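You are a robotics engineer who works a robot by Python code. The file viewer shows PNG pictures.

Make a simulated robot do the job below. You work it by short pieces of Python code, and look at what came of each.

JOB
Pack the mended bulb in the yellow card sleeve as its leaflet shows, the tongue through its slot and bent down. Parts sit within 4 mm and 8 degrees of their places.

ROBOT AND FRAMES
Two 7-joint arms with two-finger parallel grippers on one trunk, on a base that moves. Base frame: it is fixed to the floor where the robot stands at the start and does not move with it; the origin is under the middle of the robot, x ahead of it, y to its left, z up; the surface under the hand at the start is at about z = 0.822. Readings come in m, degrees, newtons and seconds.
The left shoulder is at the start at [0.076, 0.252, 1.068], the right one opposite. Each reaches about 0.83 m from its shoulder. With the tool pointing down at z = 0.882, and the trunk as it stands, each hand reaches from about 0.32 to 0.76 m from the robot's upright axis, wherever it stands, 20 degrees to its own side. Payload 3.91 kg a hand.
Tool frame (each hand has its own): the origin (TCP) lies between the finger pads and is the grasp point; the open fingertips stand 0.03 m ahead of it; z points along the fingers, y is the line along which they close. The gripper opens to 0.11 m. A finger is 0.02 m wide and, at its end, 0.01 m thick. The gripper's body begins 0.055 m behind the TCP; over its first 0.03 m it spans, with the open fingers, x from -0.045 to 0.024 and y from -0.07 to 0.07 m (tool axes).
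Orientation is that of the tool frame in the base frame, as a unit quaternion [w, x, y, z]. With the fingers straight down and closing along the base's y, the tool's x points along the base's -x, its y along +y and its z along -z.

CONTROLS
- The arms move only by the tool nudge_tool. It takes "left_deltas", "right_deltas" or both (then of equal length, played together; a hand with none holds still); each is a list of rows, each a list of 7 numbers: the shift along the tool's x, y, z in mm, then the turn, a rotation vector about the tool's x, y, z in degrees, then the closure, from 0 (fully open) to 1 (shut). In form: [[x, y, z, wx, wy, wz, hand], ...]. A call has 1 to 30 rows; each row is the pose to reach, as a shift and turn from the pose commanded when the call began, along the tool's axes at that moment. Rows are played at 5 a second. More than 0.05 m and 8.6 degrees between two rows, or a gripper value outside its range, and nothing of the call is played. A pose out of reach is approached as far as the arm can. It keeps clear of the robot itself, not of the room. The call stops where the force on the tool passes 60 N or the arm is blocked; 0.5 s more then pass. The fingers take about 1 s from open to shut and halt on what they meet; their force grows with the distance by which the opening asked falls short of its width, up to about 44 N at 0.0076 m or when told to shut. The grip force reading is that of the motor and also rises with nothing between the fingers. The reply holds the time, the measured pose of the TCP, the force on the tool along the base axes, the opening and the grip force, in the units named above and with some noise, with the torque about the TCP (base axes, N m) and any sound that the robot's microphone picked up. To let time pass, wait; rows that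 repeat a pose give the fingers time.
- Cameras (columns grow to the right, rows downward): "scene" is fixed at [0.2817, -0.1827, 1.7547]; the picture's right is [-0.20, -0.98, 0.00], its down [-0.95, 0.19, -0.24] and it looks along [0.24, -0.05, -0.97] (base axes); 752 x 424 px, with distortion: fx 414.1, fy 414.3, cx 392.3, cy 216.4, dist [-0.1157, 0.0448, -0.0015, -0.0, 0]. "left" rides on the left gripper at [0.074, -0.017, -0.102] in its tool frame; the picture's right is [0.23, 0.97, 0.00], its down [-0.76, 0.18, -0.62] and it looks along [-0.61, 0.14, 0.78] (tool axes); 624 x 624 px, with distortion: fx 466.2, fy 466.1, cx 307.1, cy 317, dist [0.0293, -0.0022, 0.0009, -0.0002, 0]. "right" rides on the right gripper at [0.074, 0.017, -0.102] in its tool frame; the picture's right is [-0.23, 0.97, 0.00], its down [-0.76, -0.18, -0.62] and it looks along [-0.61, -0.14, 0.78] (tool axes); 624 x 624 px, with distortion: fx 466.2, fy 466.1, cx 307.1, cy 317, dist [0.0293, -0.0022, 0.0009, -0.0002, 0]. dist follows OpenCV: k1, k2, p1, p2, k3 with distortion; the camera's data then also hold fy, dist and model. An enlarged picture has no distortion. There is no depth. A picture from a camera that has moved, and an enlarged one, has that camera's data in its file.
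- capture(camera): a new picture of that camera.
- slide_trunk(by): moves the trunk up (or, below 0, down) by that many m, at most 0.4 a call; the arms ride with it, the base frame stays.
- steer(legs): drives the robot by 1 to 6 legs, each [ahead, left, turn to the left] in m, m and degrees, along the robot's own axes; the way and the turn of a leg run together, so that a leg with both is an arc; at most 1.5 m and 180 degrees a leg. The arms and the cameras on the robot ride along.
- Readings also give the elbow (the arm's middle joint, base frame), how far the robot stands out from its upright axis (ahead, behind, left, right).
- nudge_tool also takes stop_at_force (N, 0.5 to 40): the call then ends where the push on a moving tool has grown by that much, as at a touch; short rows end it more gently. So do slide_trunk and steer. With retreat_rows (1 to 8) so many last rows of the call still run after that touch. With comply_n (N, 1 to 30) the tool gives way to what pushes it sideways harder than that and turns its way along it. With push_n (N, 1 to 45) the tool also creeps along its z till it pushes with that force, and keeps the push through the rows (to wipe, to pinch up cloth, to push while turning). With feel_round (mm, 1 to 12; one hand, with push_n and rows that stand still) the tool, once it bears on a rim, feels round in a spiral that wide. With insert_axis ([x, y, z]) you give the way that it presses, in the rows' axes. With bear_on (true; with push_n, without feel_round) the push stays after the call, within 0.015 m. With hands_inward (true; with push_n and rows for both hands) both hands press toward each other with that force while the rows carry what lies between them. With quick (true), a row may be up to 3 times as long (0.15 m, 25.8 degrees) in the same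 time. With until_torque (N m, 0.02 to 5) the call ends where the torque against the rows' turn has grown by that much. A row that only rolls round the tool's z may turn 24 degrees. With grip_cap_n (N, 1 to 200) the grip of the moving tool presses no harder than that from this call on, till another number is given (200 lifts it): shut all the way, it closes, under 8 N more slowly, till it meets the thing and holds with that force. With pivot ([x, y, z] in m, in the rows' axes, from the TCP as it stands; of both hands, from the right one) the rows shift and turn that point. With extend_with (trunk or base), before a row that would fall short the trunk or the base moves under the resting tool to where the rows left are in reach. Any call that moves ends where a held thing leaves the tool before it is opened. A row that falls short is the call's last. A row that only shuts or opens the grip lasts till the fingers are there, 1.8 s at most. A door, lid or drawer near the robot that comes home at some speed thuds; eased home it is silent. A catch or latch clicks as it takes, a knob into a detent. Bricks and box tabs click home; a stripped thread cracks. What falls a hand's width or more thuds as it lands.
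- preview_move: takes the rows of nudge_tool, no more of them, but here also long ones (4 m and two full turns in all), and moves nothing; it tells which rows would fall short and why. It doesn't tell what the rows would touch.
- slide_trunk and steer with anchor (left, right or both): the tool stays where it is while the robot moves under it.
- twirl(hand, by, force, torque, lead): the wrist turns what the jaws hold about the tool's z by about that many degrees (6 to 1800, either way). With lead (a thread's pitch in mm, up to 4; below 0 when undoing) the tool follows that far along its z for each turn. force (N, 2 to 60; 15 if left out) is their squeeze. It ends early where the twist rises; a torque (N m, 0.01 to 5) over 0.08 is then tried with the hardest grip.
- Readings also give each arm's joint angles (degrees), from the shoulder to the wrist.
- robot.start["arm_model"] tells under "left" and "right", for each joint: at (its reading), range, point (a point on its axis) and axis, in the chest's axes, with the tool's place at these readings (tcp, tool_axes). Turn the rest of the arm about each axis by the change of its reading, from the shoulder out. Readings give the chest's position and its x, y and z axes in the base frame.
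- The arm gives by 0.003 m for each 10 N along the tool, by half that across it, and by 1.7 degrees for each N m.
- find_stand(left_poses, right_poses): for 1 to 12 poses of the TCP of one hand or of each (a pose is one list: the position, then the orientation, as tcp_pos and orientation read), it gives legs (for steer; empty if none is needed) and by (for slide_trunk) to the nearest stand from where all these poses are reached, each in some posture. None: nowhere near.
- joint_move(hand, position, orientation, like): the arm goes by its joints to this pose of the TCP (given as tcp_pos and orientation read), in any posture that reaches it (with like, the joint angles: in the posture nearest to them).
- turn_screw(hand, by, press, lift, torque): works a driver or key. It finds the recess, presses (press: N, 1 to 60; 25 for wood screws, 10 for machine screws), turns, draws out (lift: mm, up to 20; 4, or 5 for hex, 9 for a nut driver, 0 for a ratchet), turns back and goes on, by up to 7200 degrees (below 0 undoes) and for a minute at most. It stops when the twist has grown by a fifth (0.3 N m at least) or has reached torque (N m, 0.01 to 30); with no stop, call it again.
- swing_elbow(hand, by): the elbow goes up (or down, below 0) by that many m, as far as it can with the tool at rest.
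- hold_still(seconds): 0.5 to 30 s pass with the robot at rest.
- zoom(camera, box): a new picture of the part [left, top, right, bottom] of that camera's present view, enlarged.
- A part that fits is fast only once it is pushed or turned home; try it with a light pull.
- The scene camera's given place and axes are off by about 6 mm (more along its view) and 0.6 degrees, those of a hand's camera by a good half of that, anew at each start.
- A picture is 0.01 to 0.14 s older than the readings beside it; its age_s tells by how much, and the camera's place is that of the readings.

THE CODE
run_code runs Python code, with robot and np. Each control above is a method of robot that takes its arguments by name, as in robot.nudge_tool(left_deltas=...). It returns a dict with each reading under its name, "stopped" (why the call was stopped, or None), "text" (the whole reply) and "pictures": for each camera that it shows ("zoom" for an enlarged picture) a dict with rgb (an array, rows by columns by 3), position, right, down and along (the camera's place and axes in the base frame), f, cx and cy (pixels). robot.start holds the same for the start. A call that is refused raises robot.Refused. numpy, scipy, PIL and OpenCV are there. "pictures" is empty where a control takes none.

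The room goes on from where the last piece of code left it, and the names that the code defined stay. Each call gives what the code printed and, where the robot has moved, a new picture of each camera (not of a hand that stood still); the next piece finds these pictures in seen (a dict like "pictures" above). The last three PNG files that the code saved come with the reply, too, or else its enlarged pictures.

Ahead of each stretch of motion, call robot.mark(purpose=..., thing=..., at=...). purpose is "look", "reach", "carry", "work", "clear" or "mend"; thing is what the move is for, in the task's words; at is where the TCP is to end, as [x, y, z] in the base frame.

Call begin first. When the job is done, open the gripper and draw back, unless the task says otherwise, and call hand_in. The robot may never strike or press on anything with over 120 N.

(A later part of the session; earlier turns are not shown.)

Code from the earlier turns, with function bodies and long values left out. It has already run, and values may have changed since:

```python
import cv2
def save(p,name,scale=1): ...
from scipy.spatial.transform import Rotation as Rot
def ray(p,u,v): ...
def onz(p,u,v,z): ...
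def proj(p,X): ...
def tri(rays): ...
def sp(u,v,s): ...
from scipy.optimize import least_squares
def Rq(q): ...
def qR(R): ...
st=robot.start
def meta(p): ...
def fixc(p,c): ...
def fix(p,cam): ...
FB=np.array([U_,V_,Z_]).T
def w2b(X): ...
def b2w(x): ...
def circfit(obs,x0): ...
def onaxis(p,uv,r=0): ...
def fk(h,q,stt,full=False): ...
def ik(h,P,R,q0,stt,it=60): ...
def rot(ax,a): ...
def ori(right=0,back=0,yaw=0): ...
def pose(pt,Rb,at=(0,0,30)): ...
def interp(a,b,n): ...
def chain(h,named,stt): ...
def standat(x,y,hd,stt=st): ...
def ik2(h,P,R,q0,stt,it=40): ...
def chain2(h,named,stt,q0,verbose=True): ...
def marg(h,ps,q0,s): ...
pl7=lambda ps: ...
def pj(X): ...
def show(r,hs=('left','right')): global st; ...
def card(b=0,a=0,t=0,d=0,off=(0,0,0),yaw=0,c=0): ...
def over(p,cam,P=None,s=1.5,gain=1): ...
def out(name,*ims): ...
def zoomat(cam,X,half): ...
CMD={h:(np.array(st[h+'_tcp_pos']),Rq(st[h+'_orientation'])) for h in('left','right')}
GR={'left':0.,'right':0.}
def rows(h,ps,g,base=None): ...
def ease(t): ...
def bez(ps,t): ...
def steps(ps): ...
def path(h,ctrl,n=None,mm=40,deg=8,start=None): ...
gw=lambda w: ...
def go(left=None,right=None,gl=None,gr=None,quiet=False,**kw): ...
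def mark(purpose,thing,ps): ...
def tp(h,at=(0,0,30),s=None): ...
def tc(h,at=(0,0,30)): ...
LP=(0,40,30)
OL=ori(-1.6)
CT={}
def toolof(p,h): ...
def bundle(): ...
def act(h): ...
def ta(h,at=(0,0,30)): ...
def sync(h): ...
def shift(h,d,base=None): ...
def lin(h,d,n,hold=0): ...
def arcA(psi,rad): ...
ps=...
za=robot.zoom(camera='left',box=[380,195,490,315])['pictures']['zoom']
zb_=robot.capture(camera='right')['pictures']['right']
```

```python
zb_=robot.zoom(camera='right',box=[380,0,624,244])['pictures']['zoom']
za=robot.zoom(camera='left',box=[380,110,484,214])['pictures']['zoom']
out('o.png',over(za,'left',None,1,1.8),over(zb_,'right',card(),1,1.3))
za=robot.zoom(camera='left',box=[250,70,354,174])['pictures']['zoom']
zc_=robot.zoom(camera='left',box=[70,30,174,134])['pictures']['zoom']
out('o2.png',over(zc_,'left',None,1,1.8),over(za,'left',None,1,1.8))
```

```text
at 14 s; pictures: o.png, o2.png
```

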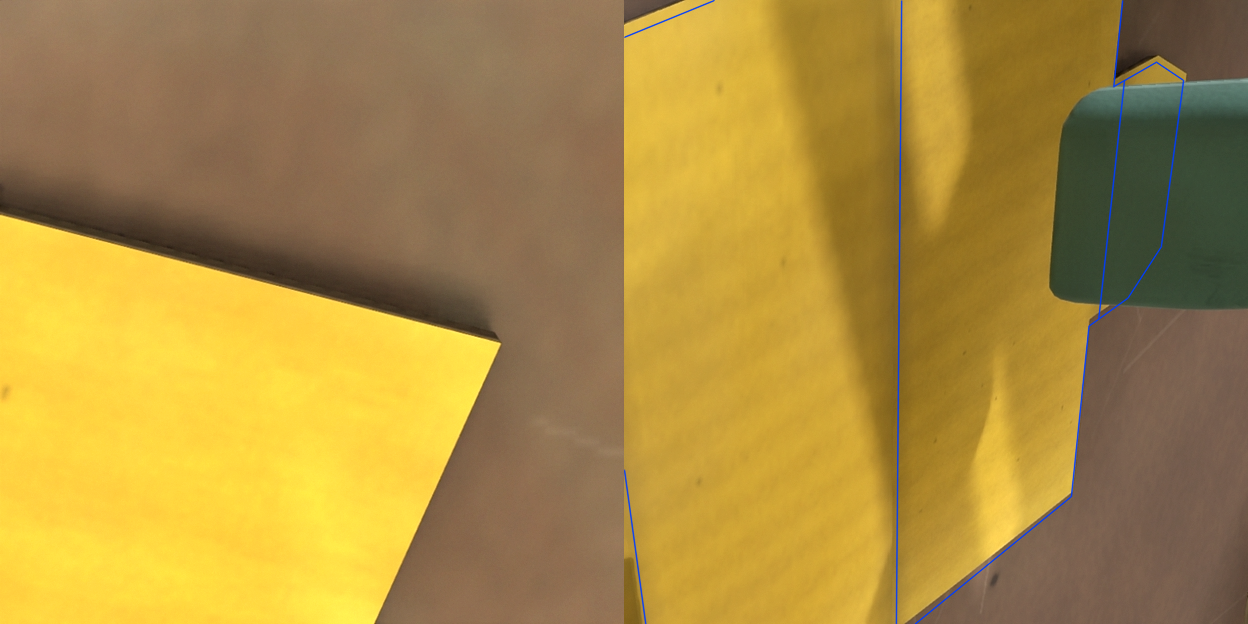

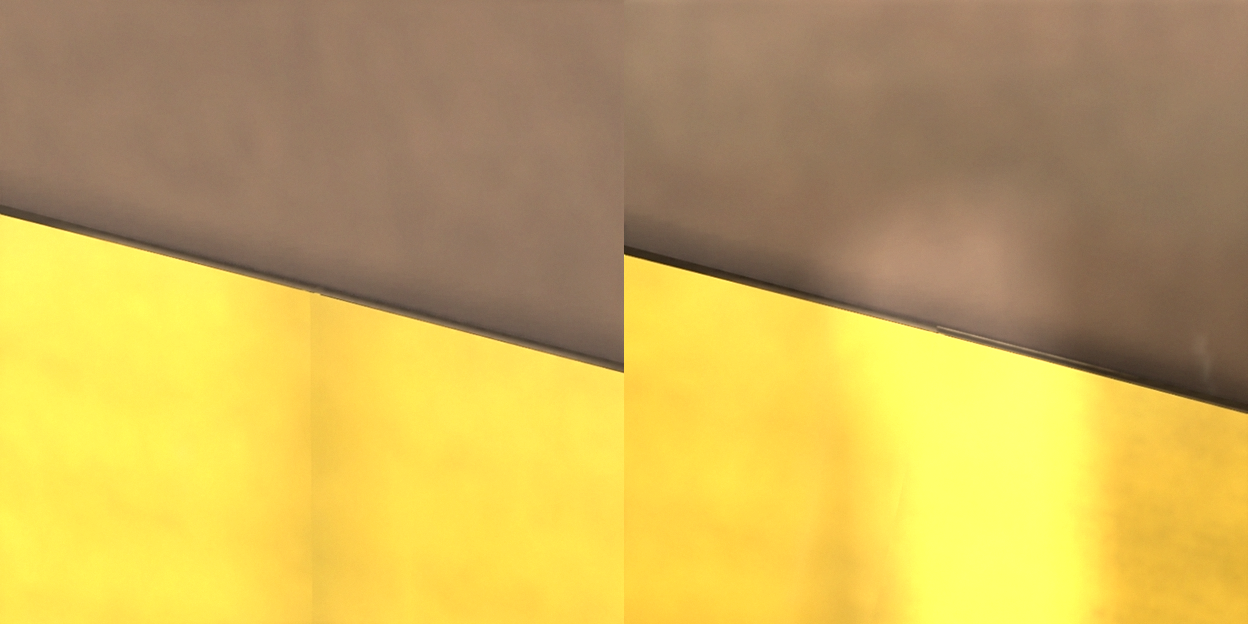

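```python
OT=ori(0,0,90); tL=pose([-142.5,0,7],OT)
mark('mend','tongue of the yellow card sleeve',pose([-142.5,0,0],OT))
r=go(left=path('left',[pose([-140,-3,45],ori(0,0,70)),tL]),gl=gw(54))
za=robot.zoom(camera='left',box=[150,100,450,400])['pictures']['zoom']
out('o.png',over(za,'left',card(),1.5,1.2))
```

```text
left tip [-142.1    0.6    5.6] z [ 0.001  0.002 -1.   ] y [ 0.005 -1.    -0.002] F [-0.7  0.1 -0.2] M [ 0.01 -0.02  0.01] w 0.054 0.0 q [120.  26. -92.  87. -91.  88. -34.]
right tip [42.  -5.2  7.1] z [-0.652 -0.004 -0.758] y [-0.758 -0.003  0.652] F [ 0.6 -2.7 13.5] M [-0.07  0.15  0.05] w 0.0 34.3 q [ 98.  40. -70. 100.  94. -62.  57.]
["left joints allow a turn about the tool's z of: [130.0, -200.0]"]
at 18 s; pictures: scene, left, o.png
```

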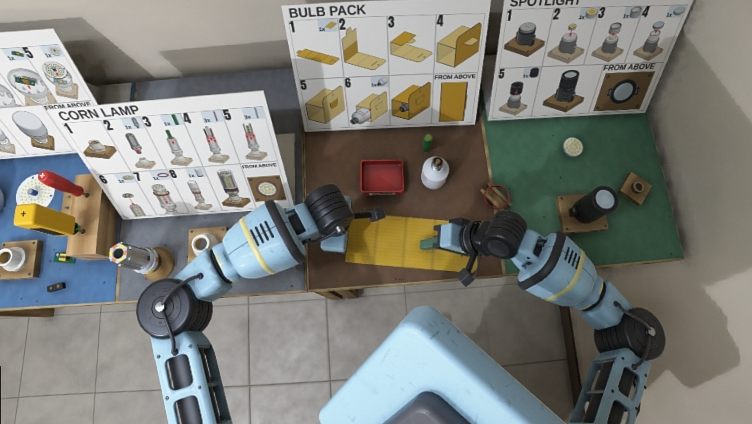

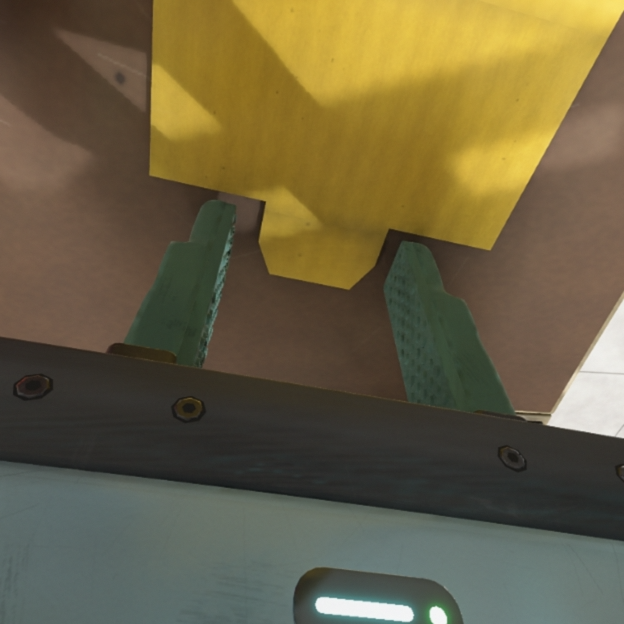

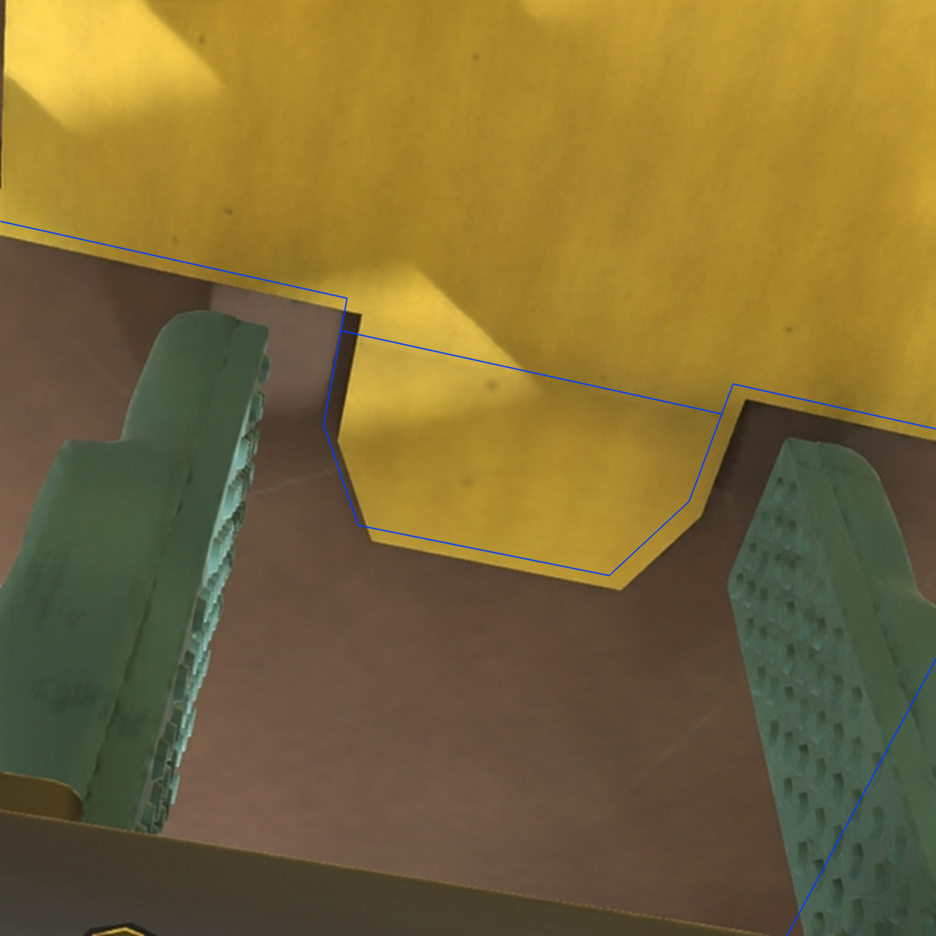

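```python
def atcmd(p,h,ps=None):
    "picture data with the camera put at the commanded tool pose (no reading noise), calibrated"
    P,R=ps or CMD[h]; q=dict(p); q['position']=P+R@CT[h][0]; q['right'],q['down'],q['along']=(R@CT[h][1]).T; return q
def fitcard(obs,free,init,top=0):
    def mk(x):
        d=dict(init); d.update(zip(free,x)); off=np.array([d.pop('u',0),d.pop('v',0),d.pop('z',0)]); return card(off=off,**d)
    def res(x):
        P=mk(x); return np.concatenate([(proj(p,b2w(P[k]+[0,0,top]))-uv)/p['f']*np.linalg.norm(b2w(P[k])-p['position'])*1000 for p,k,uv in obs])
    s=least_squares(res,[init.get(k,0)+.01 for k in free]); print(dict(zip(free,np.round(s.x,2).tolist())),'res mm',np.round(s.fun,1)); return mk(s.x)
pz=fix(atcmd(za,'left'),'left'); pf=fix(atcmd(seen['left'],'left'),'left')
obs=[(pz,k,sp(*uv,1.5)) for k,uv in {'rootf':(362,315),'rootn':(746,399),'tf':(338,441),'tn':(701,517),'tipf':(372,541),'tipn':(621,590)}.items()]+[(pf,'Af',(149.5,175)),(pf,'An',(491.5,250))]
P=fitcard(obs,['u','v','z','yaw'],{},top=.75)
```

```text
{'u': -1.64, 'v': -2.6, 'z': 1.0, 'yaw': -0.11} res mm [-0.1 -0.1  0.2  0.  -0.1 -0.   0.3 -0.1 -0.1 -0.1  0.2  0.  -0.1  0.1 -0.3  0.1]
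at 18 s; pictures: none, as the robot has not moved
```

```python
tL=pose([-143.8,-2.6,-1.3],OT)
mark('reach','tongue of the yellow card sleeve',tL)
r=go(left=[pose([-143.8,-2.4,3.5],OT),pose([-143.8,-2.6,.3],OT),tL,tL],gl=[gw(54),gw(54),gw(54),gw(30)],grip_cap_n=18)
za=robot.zoom(camera='left',box=[215,140,425,350])['pictures']['zoom']
zb_=robot.zoom(camera='right',box=[520,0,624,140])['pictures']['zoom']
out('o.png',over(za,'left',None,1,1.3),over(zb_,'right',None,1,1.3))
```

```text
left tip [-141.8   -0.3   -1.1] z [ 0.002 -0.001 -1.   ] y [ 0.002 -1.     0.001] F [ 0.3 -0.4  6.1] M [-0.05  0.06 -0.03] w 0.0412 16.6 q [120.  26. -92.  87. -92.  87. -34.]
right tip [42.  -5.2  7.1] z [-0.652 -0.004 -0.758] y [-0.758 -0.005  0.652] F [ 0.2 -2.1 13.4] M [-0.05  0.13  0.05] w 0.0 34.0 q [ 98.  40. -70. 100.  94. -62.  57.]
["left joints allow a turn about the tool's z of: [130.0, -200.0]"]
at 20 s; pictures: scene, left, o.png
```

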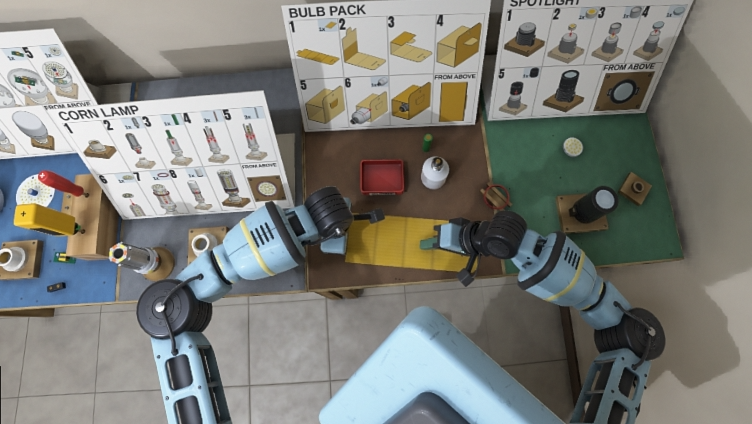

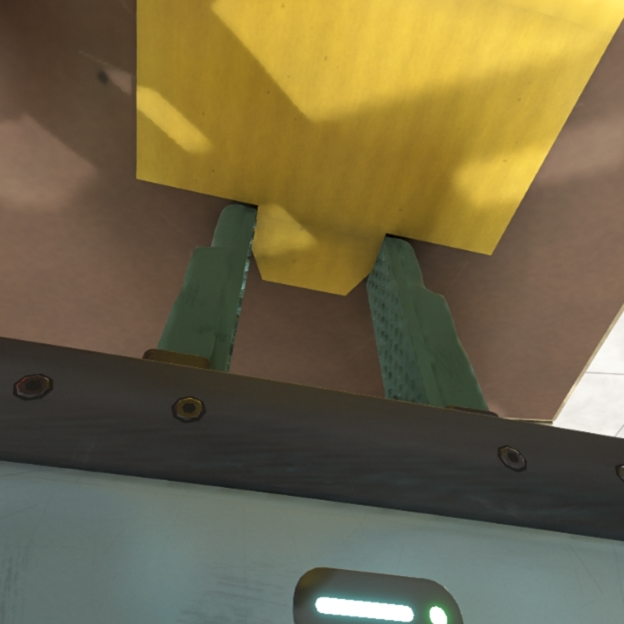

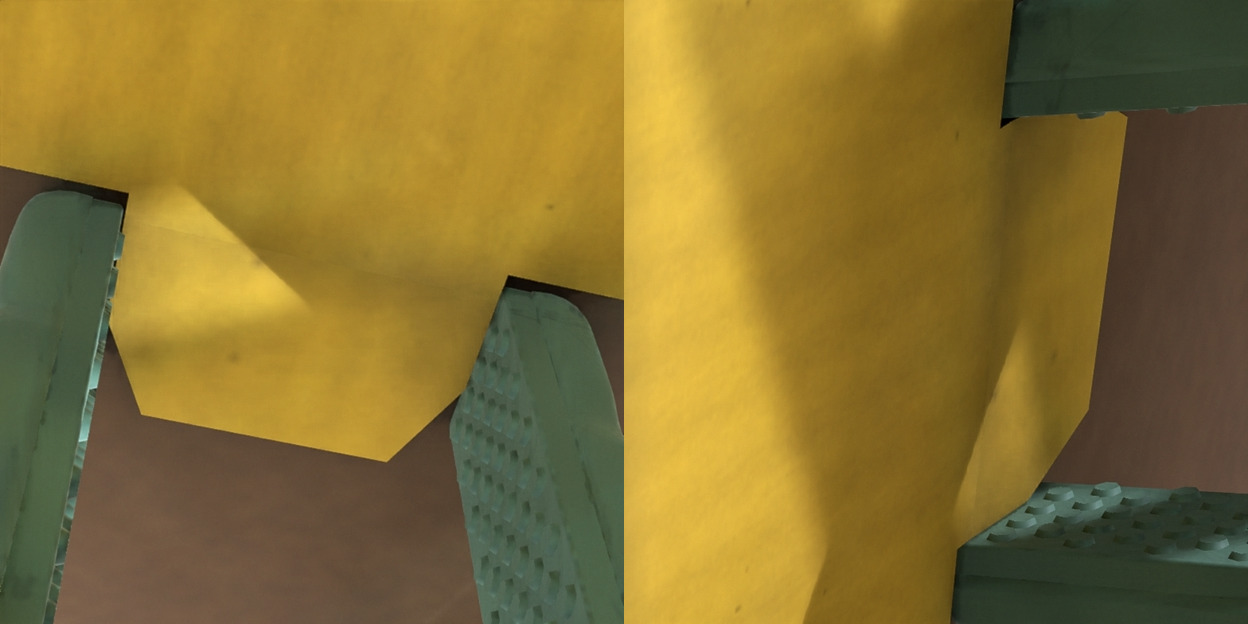

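```python
C2L=np.array([-1.6,-2.3,1.5])
arcT=lambda t:pose(C2L+rot('v',t)@[-142.0,0,-.9],ori(t,0,90))
ths=[0.3,2.5,7,13,20,27,33,37,39]
print(robot.preview_move(left_deltas=rows('left',[arcT(t) for t in ths+[43,47,50]],GR['left']))['text'])
pv=robot.preview_move(left_deltas=rows('left',[arcT(t) for t in ths],GR['left']))['text']; print(pv)
if pv.startswith('every'):
    mark('work','fold up the side wall of the sleeve',arcT(39))
    r=go(left=[arcT(t) for t in ths])
    za=robot.zoom(camera='left',box=[215,140,425,350])['pictures']['zoom']
    out('o.png',over(za,'left',None,1,1.3),over(robot.capture(camera='right')['pictures']['right'],'right',card(39,39,39),1))
```

```text
left hand would fall short: row 12 (row 12: the arm would meet the robot's body; short by 0.006 m and 3.0 degrees; no clear posture reaches the last pose from here; it does with the base 0.1 m ahead and 0.0 to the left; it does with the tool turned by [-3.0, -9.0, -12.0] degrees about the base axes; with extend_with the robot looks for a place from which the rows are in reach)
every row is in reach
left tip [-111.1   -1.1   88.9] z [-0.633 -0.005 -0.774] y [ 0.007 -1.     0.001] F [-1.7 -1.4  0.2] M [-0.06  0.06 -0.12] w 0.0411 16.7 q [ 138.   -3. -113.   69.  -85.  109.  -31.]
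right tip [42.3 -5.8  6.6] z [-0.652 -0.003 -0.758] y [-0.758 -0.001  0.652] F [-0.3 -2.  13.8] M [-0.06  0.16 -0.01] w 0.0 33.5 q [ 98.  40. -70. 100.  94. -62.  57.]
["left joints allow a turn about the tool's z of: [140.0, -200.0]"]
at 22 s; pictures: scene, left, o.png
```

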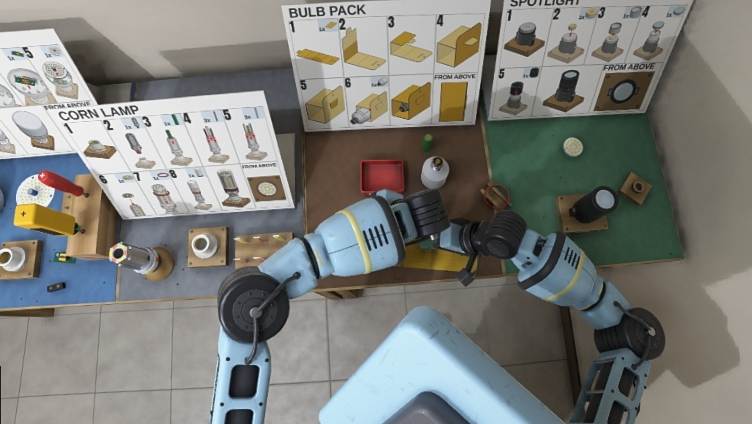

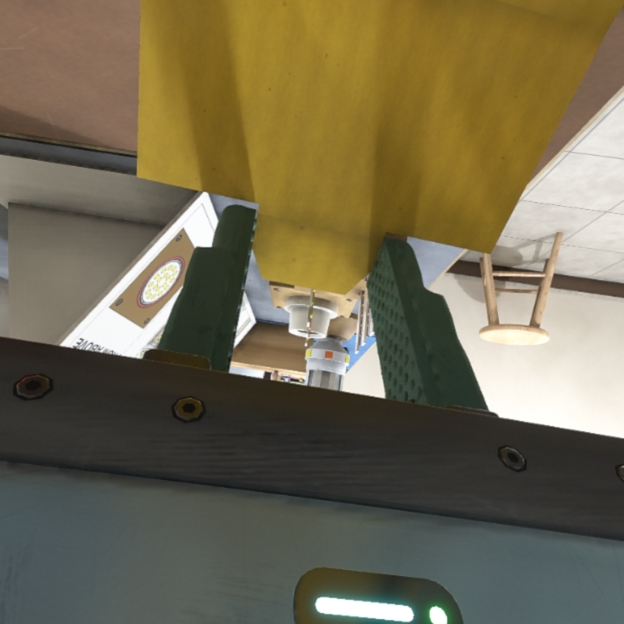

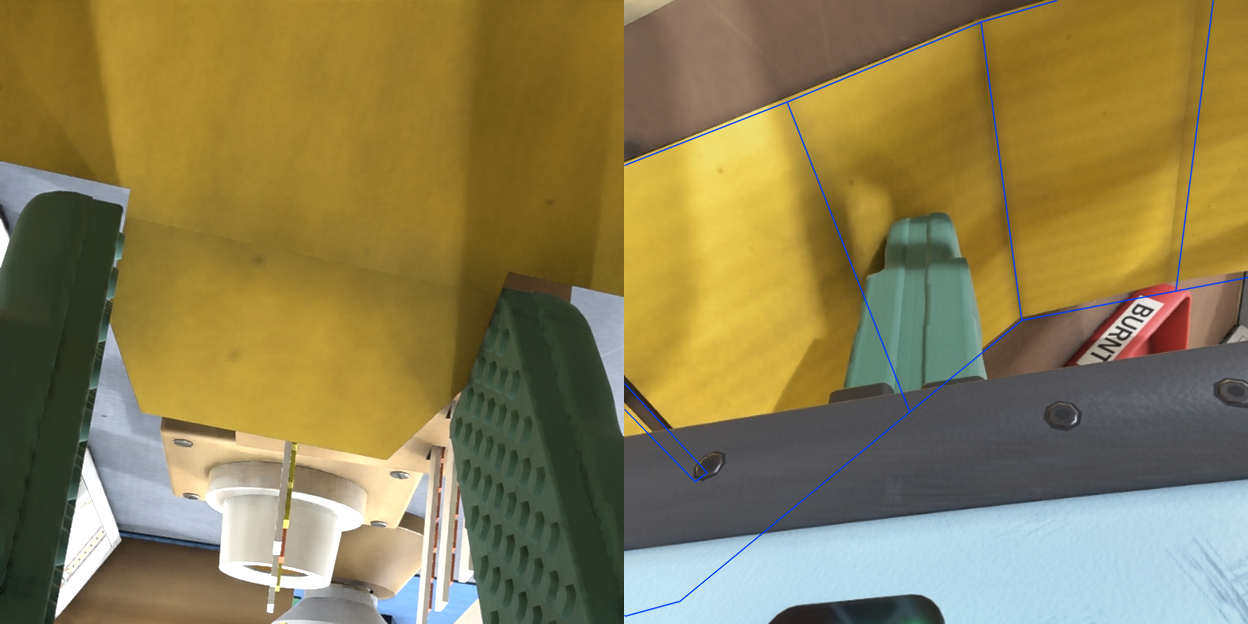

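```python
r=go(left=[arcT(42),arcT(44.5),arcT(44.5)],gl=[GR['left'],GR['left'],gw(62)])
pR=robot.capture(camera='right')['pictures']['right']; pL=robot.capture(camera='left')['pictures']['left']
out('o.png',over(pL,'left',card(35,35,35),1,1.2),over(pR,'right',card(35,35,35),1))
```

```text
left tip [-101.2   -0.3  100.3] z [-0.701 -0.    -0.713] y [ 0.006 -1.    -0.006] F [-0.3  0.2  0. ] M [ 0.02  0.02 -0.03] w 0.0621 0.0 q [ 141.   -8. -119.   65.  -81.  110.  -32.]
right tip [42.3 -5.7  6.6] z [-0.652 -0.003 -0.758] y [-0.758 -0.001  0.652] F [-0.  -0.3 13.1] M [-0.03  0.11  0.04] w 0.0 33.7 q [ 98.  40. -70. 100.  94. -62.  57.]
["left joints allow a turn about the tool's z of: [140.0, -100.0]"]
at 23 s; pictures: scene, left, o.png
```

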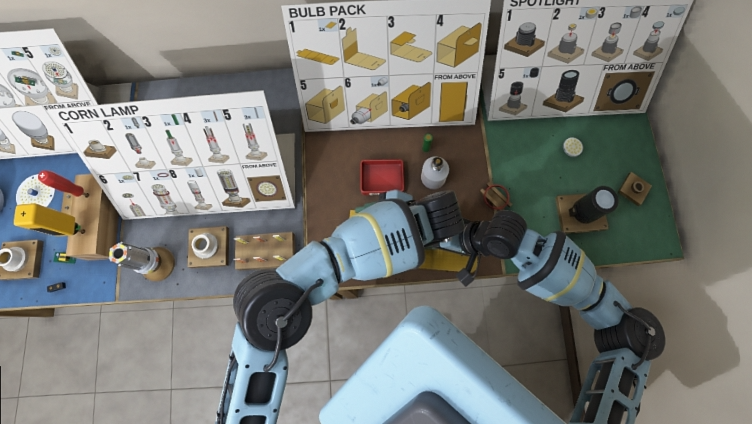

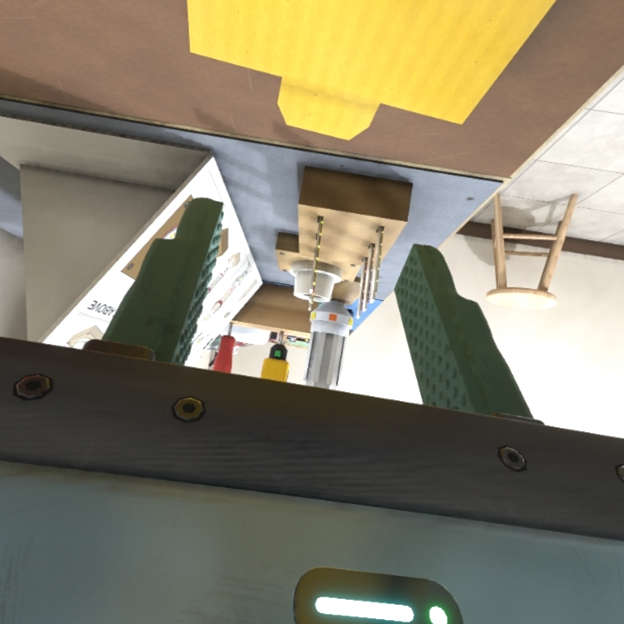

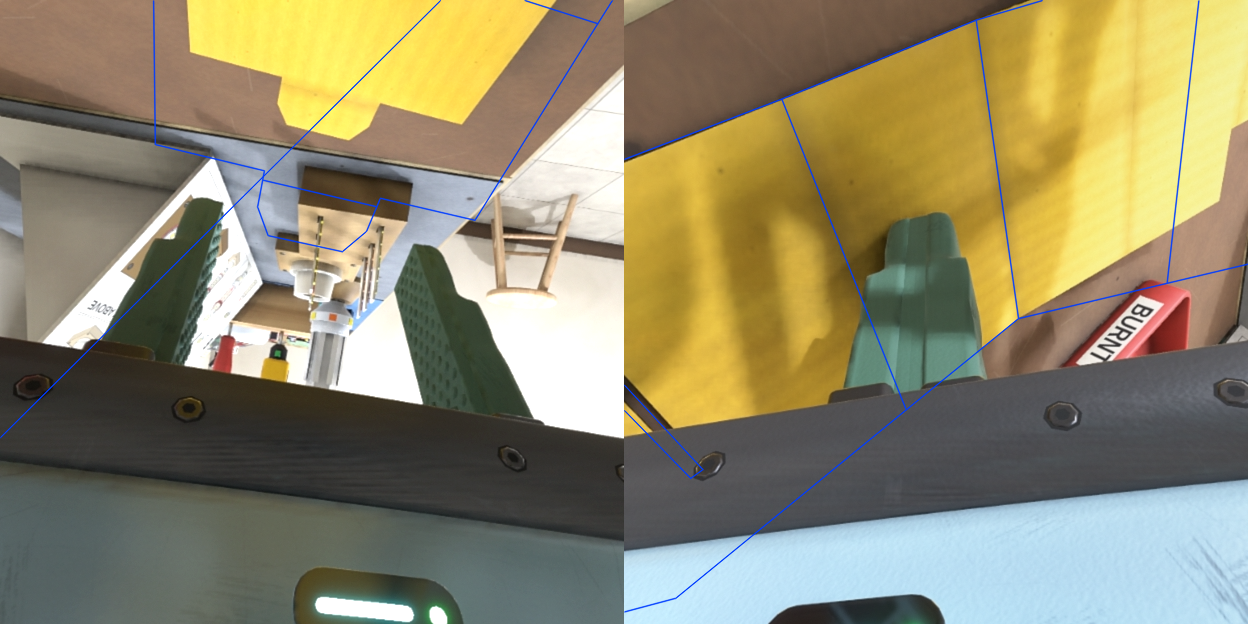

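```python
za=robot.zoom(camera='left',box=[175,0,475,300])['pictures']['zoom']
zb_=robot.zoom(camera='right',box=[324,30,624,330])['pictures']['zoom']
fl=fix(pL,'left'); fr=fix(pR,'right')
obs=[(fl,'Af',(189.5,51.5)),(fl,'An',(463,123.5)),(fl,'tipf',(285.5,124)),(fl,'tipn',(351,139)),(fr,'Af',(1220-624,201)),(fr,'rootf',(1232-624,129)),(fr,'c1f',(1140-624,248)),(fr,'c2f',(1019-624,318))]
P=fitcard(obs,['b','a','t','u','v'],{'b':8,'a':8,'t':8},top=.75); print(P['An'],P['c1n'])
out('o.png',over(za,'left',P,1,1.),over(zb_,'right',P,1))
```

```text
{'b': 14.17, 'a': 6.1, 't': 9.27, 'u': -1.85, 'v': -0.42} res mm [ 1.  -0.1 -0.5  0.3  0.9 -0.2 -0.8  0.2  0.  -1.1  0.3 -0.9 -1.7  4.2  1.4 -1. ]
[-129.5848  -58.0232   23.6651] [-65.4498 -58.0232  16.8129]
at 23 s; pictures: o.png
```

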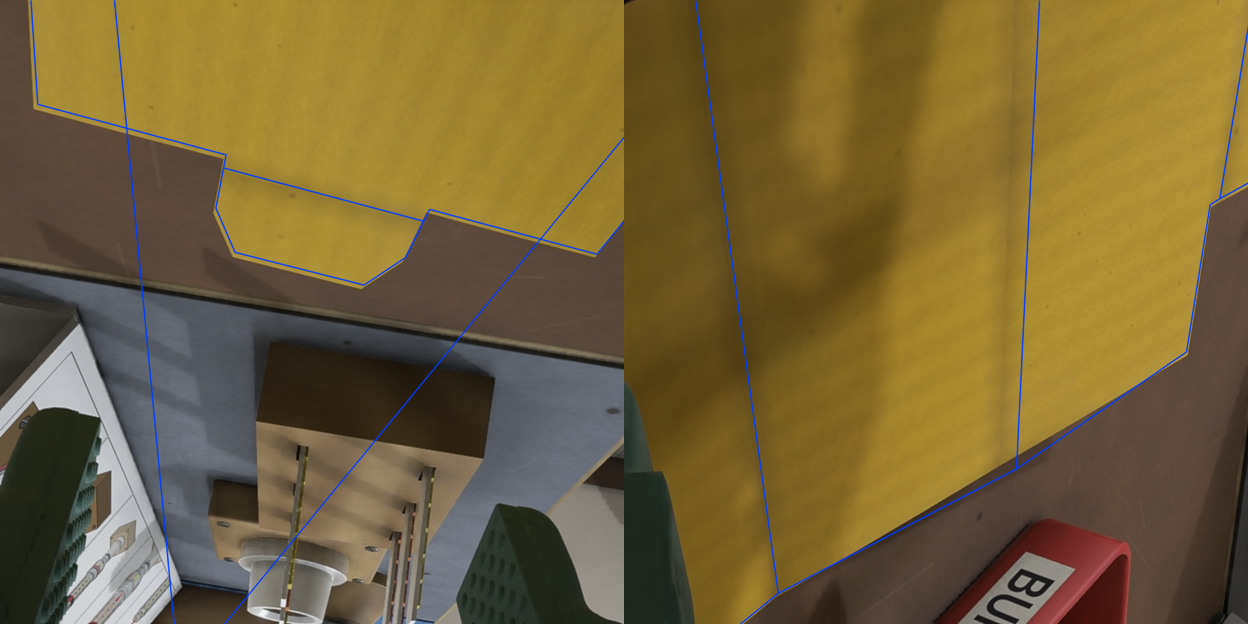

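```python
UC=lambda w:(-9.7,w/2,30)
tL=pose([-115,-67,21],ori(0,45),UC(100))
pl_=path('left',[pose([-100,-55,115],ori(10,15,50)),pose([-115,-80,45],ori(0,45),UC(100)),tL])
later=[pose([-115,-52,17],ori(0,45),UC(100)),pose([-50,-52,38],ori(0,48),UC(60)),pose([0,-24,31],ori(0,58),UC(0)),pose([0,-30,35],ori(-40,58))]
print(len(pl_),robot.preview_move(left_deltas=rows('left',pl_+later,[gw(100)]*(len(pl_)+1)+[gw(60),1,1]))['text'])
q=st['left_joint angles']
for p in pl_+later:
    q,e=ik2('left',*p,q,st,20); f=fk('left',q,st,True); print(np.round(q),round(e,1),np.round(w2b(p[0]+p[1]@[0,.05,.03])),np.round(w2b(p[0]+p[1]@[0,-.05,.03])),'cam',np.round(w2b(p[0]+p[1]@CT['left'][0])),'elb',np.round(w2b(f[2][3])))
```

```text
19 left hand would fall short: row 23 (row 23: joint 5 at its end (1 is at the shoulder); short by 0.003 m and 8.0 degrees; another posture of the arm reaches the last pose; with extend_with the robot looks for a place from which the rows are in reach)
[ 142.   -6. -118.   71.  -81.  108.  -32.] 0.0 [-106.  -56.  101.] [-101.   44.  101.] cam [ 41.   4. 148.] elb [-199. -180.  349.]
[ 143.   -3. -116.   76.  -82.  105.  -33.] 0.0 [-110.  -60.  102.] [-97.  39. 101.] cam [ 39. -11. 154.] elb [-215. -181.  356.]
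[ 144.    0. -114.   82.  -84.  103.  -35.] 0.0 [-114.  -65.  102.] [-92.  33. 101.] cam [ 37. -29. 161.] elb [-233. -183.  362.]
[ 144.    3. -112.   89.  -87.  100.  -37.] 0.0 [-118.  -70.  101.] [-86.  25. 100.] cam [ 33. -51. 165.] elb [-252. -185.  364.]
[ 144.    7. -110.   95.  -90.   98.  -39.] 0.0 [-122.  -74.   98.] [-78.  15.  99.] cam [ 28. -74. 168.] elb [-271. -187.  364.]
[ 143.   10. -108.  101.  -94.   96.  -42.] 0.0 [-126.  -78.   93.] [-70.   5.  96.] cam [ 21. -98. 167.] elb [-289. -189.  361.]
[ 142.   13. -106.  107.  -98.   94.  -45.] 0.0 [-128.  -81.   87.] [-62.  -7.  91.] cam [  14. -122.  163.] elb [-304. -190.  355.]
[ 141.   15. -106.  112. -103.   93.  -48.] 0.0 [-129.  -83.   80.] [-53. -19.  85.] cam [   5. -144.  155.] elb [-317. -191.  347.]
[ 139.   17. -105.  117. -108.   91.  -51.] 0.0 [-129.  -85.   72.] [-45. -31.  78.] cam [  -4. -164.  145.] elb [-328. -191.  338.]
[ 138.   18. -105.  121. -114.   90.  -54.] 0.0 [-128.  -85.   64.] [-38. -42.  70.] cam [ -13. -181.  132.] elb [-336. -191.  329.]
[ 136.   19. -106.  125. -119.   89.  -57.] 0.0 [-126.  -84.   55.] [-32. -52.  61.] cam [ -21. -195.  119.] elb [-342. -191.  318.]
[ 134.   20. -107.  127. -125.   89.  -60.] 0.0 [-124.  -83.   47.] [-27. -60.  52.] cam [ -29. -206.  105.] elb [-347. -190.  308.]
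[ 133.   20. -108.  129. -130.   88.  -62.] 0.0 [-121.  -82.   39.] [-23. -67.  43.] cam [ -35. -213.   93.] elb [-350. -190.  299.]
[ 131.   21. -109.  130. -134.   88.  -64.] 0.0 [-119.  -81.   33.] [-20. -71.  35.] cam [ -40. -218.   82.] elb [-352. -189.  290.]
[ 130.   21. -110.  131. -137.   88.  -66.] 0.0 [-117.  -79.   27.] [-18. -74.  28.] cam [ -44. -220.   72.] elb [-353. -189.  282.]
[ 129.   21. -110.  131. -139.   87.  -67.] 0.0 [-116.  -77.   22.] [-16. -75.  23.] cam [ -46. -221.   65.] elb [-354. -188.  276.]
[ 128.   21. -111.  131. -141.   87.  -67.] 0.0 [-115.  -76.   19.] [-15. -75.  19.] cam [ -47. -221.   60.] elb [-354. -188.  272.]
[ 128.   21. -111.  131. -141.   87.  -68.] 0.0 [-115.  -75.   16.] [-15. -75.  16.] cam [ -48. -220.   57.] elb [-355. -188.  269.]
[ 127.   21. -111.  130. -142.   87.  -68.] 0.0 [-115.  -74.   14.] [-15. -74.  14.] cam [ -48. -220.   55.] elb [-355. -188.  267.]
[ 126.   22. -110.  128. -143.   85.  -70.] 0.0 [-115.  -59.   10.] [-15. -59.  10.] cam [ -48. -205.   51.] elb [-357. -189.  261.]
[ 130.   13. -110.  124. -140.   88.  -65.] 0.0 [-70. -58.  31.] [ 30. -58.  31.] cam [  -3. -206.   64.] elb [-306. -174.  284.]
[ 130.    6. -117.  119. -150.   89.  -59.] 0.0 [-50. -29.  23.] [ 50. -29.  23.] cam [  17. -180.   30.] elb [-271. -167.  280.]
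[ 121.   23. -113.  127. -162.   73.  -33.] 62.6 [-38. -30.   3.] [ 38. -30.  67.] cam [   9. -181.   52.] elb [-365. -192.  229.]
at 23 s; pictures: scene
```

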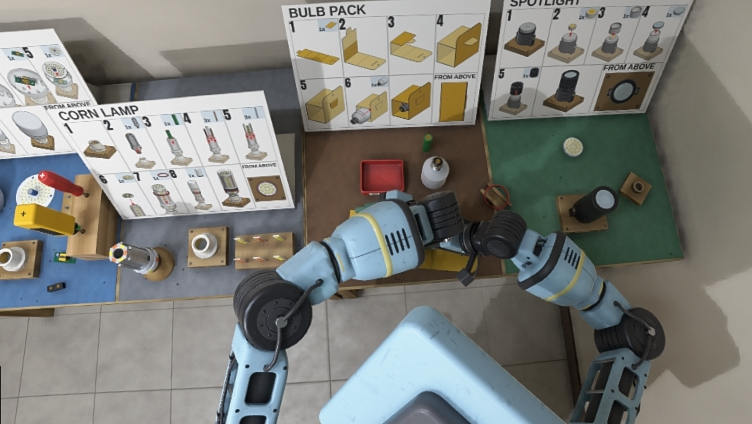

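```python
mark('reach','raised end of the yellow card sleeve',pose([-115,-52,17],ori(0,45),UC(100)))
r=go(left=pl_,gl=gw(100))
za=robot.zoom(camera='left',box=[340,140,560,360])['pictures']['zoom']
P=card(10.3,10.3,10.3,off=(-1,-.5,0))
out('o.png',over(za,'left',P,1.5,1.2))
```

```text
left tip [-62.  -70.7  11.5] z [-0.003  0.705 -0.71 ] y [-1.    -0.006 -0.002] F [-0.6 -0.1  0.2] M [0.01 0.   0.  ] w 0.1004 0.0 q [ 144.   12. -126.  130. -137.   74.  -53.]
right tip [42.3 -5.6  6.6] z [-0.652 -0.003 -0.758] y [-0.758 -0.001  0.652] F [ 1.  -1.5 13.5] M [-0.04  0.12  0.03] w 0.0 33.7 q [ 98.  40. -70. 100.  94. -62.  57.]
["left joints allow a turn about the tool's z of: [100.0, -270.0]"]
at 27 s; pictures: scene, left, o.png
```

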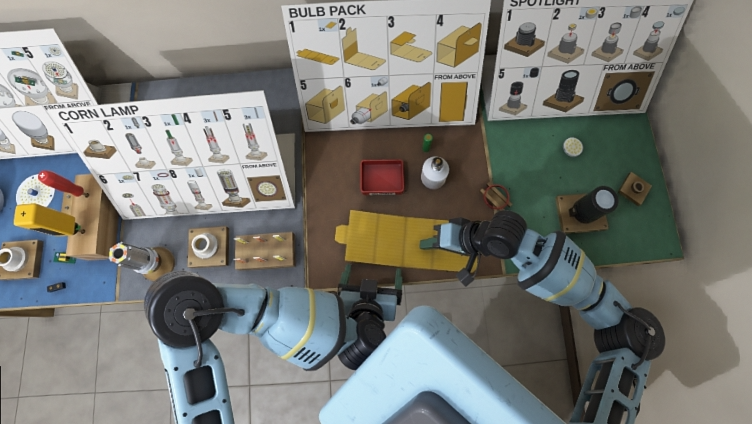

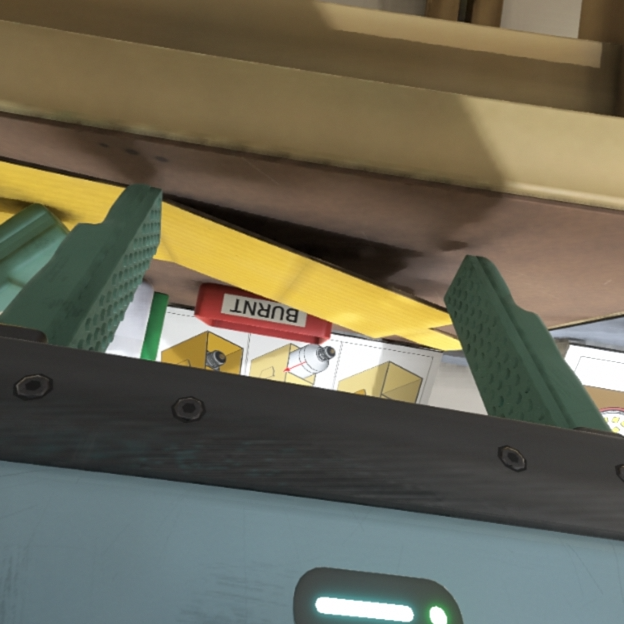

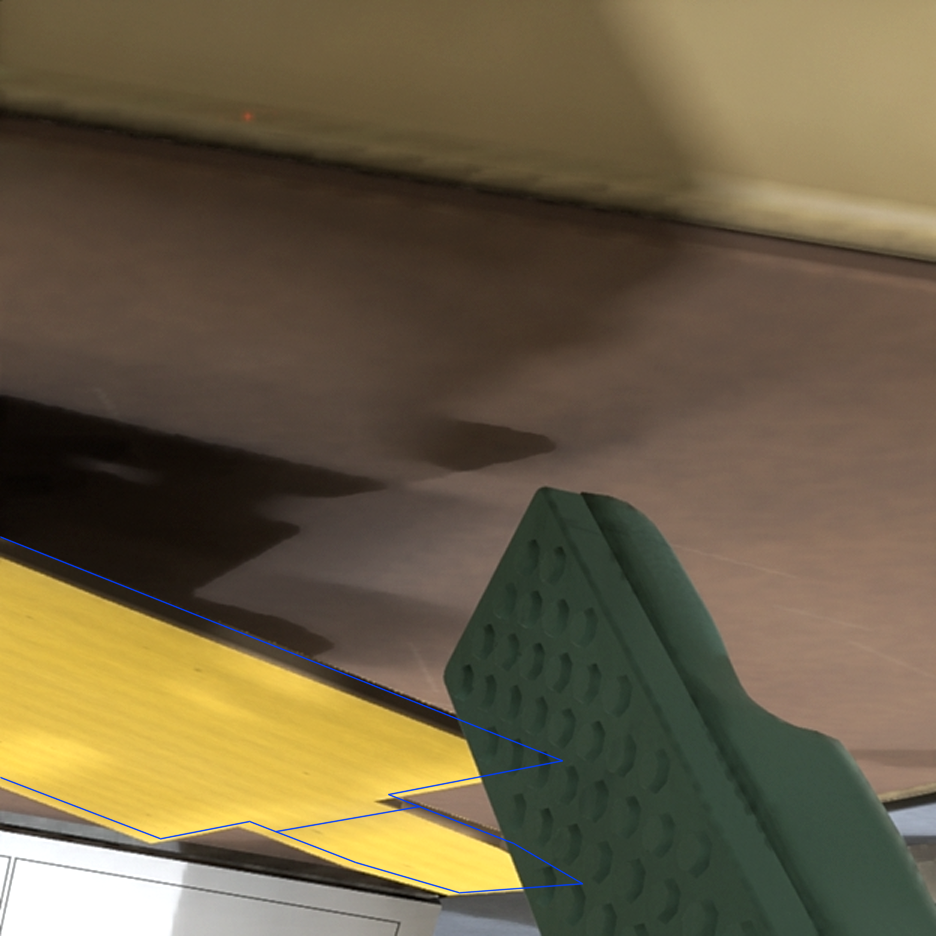

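```python
def est(h,extra=()):
    ps=[(np.array(st[h+'_tcp_pos']),Rq(st[h+'_orientation'])),act(h)]+[toolof(p,h) for p in extra]
    print(h,'readings-cmd',[np.round((p[0]-CMD[h][0])@FB*1000,1) for p in ps],[np.round(np.degrees(Rot.from_matrix(p[1]@CMD[h][1].T).as_rotvec())@FB,2) for p in ps])
    return np.mean([p[0] for p in ps],0),Rot.from_matrix([p[1] for p in ps]).mean().as_matrix()
CMD['left']=est('left',[seen['left'],za]); print(tc('left',UC(100)))
wp=[(-117,-62,16.8,100,45),(-120,-55,15.8,100,45),(-120,-51.8,17,100,45),(-116,-51,24,100,45),(-105,-51,33,100,45),(-88,-51,40,92,45),(-68,-50,43,80,45),(-48,-48,42,64,46),(-31,-43,38,48,47),(-17,-37,33,34,48),(-8,-32,29,24,48),(-3.5,-30,27.5,16,48)]
ps=[pose(w[:3],ori(0,w[4]),UC(w[3])) for w in wp]; gs=[gw(w[3]) for w in wp]
pv=robot.preview_move(left_deltas=rows('left',ps,gs))['text']; print(pv)
if pv.startswith('every'):
    mark('work','fold up the side wall of the sleeve',ps[-1])
    r=go(left=ps,gl=gs,grip_cap_n=200)
    P=card(87,87,87,off=(-1,-.5,0))
    out('o.png',over(robot.capture(camera='left')['pictures']['left'],'left',P,1,1.2),over(robot.capture(camera='right')['pictures']['right'],'right',P,1))
```

```text
left readings-cmd [array([ 3.1,  3.2, -2.6]), array([ 1.6,  2.4, -0.6]), array([ 1.6,  2.4, -0.6]), array([ 1.6,  2.4, -0.6])] [array([-0.2 , -0.13,  0.35]), array([-0.12, -0.06,  0.28]), array([-0.12, -0.06,  0.28]), array([-0.12, -0.06,  0.28])]
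[-113.1567  -64.6905   19.7585]
every row is in reach
left tip [  3.5 -37.9  19.5] z [-0.001  0.75  -0.662] y [-1.    -0.001  0.001] F [-0.4 -0.3  0.9] M [ 0.02 -0.02  0.02] w 0.0157 0.8 q [ 142.    1. -123.  117. -134.   74.  -54.]
right tip [42.7 -3.4  5.8] z [-0.651  0.003 -0.759] y [-0.759 -0.004  0.651] F [ 0.5  1.6 13.7] M [-0.01  0.14 -0.02] w 0.0 33.8 q [ 98.  40. -70. 100.  93. -62.  57.]
["left joints allow a turn about the tool's z of: [70.0, -270.0]"]
at 30 s; pictures: scene, left, o.png
```

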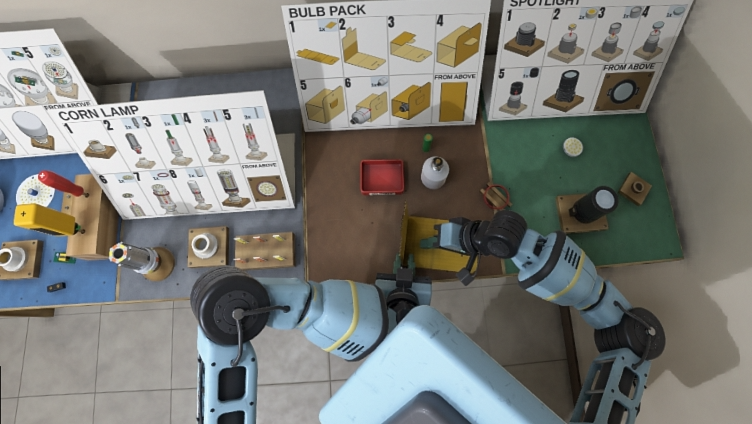

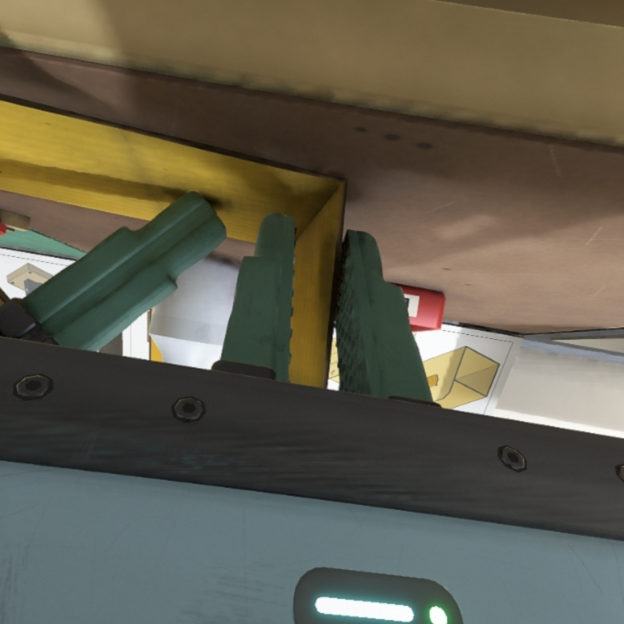

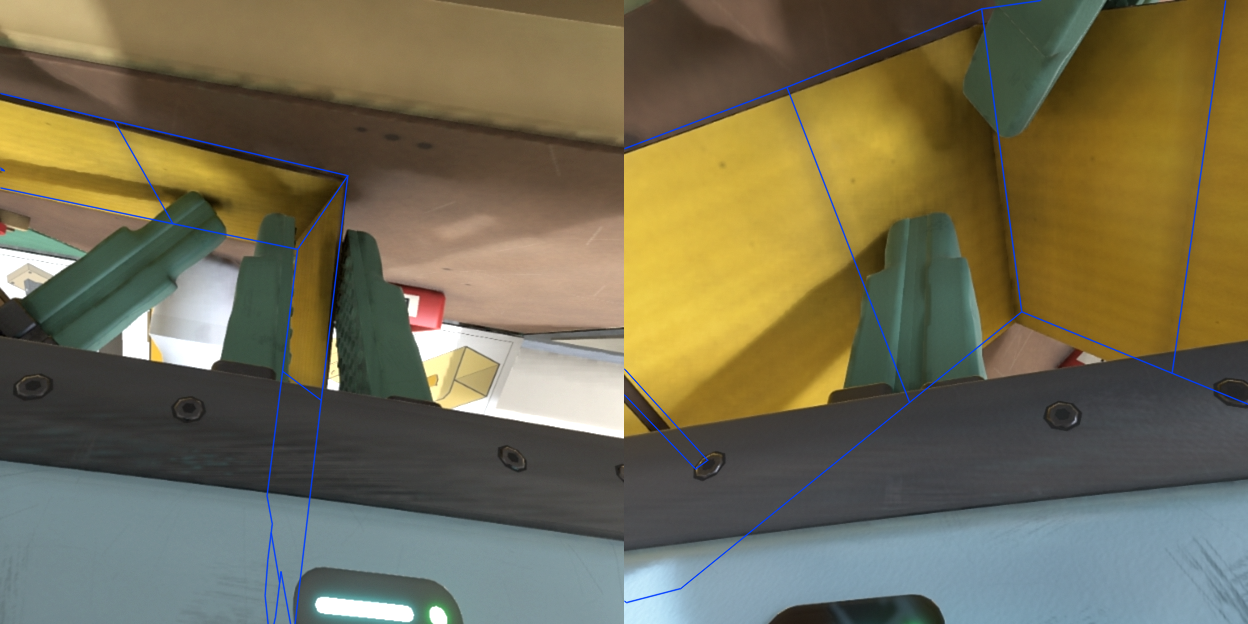

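```python
def grid(im,step=100):
    im=im.copy()
    for x in range(0,im.shape[1],step): cv2.line(im,(x,0),(x,8),(255,255,255),1); cv2.putText(im,str(x),(x+2,20),0,.4,(255,255,255),1)
    for y in range(step,im.shape[0],step): cv2.line(im,(0,y),(8,y),(255,255,255),1); cv2.putText(im,str(y),(10,y+4),0,.4,(255,255,255),1)
    return im
zs=robot.zoom(camera='scene',box=[375,200,510,285])['pictures']['zoom']; out('s.png',over(zs,'scene',None,1.7,1.3))
zl=robot.zoom(camera='left',box=[240,160,400,320])['pictures']['zoom']; pR=robot.capture(camera='right')['pictures']['right']
out('o.png',over(zl,'left',None,1,1.5),over(pR,'right',None,1,1.2))
```

```text
at 30 s; pictures: s.png, o.png
```

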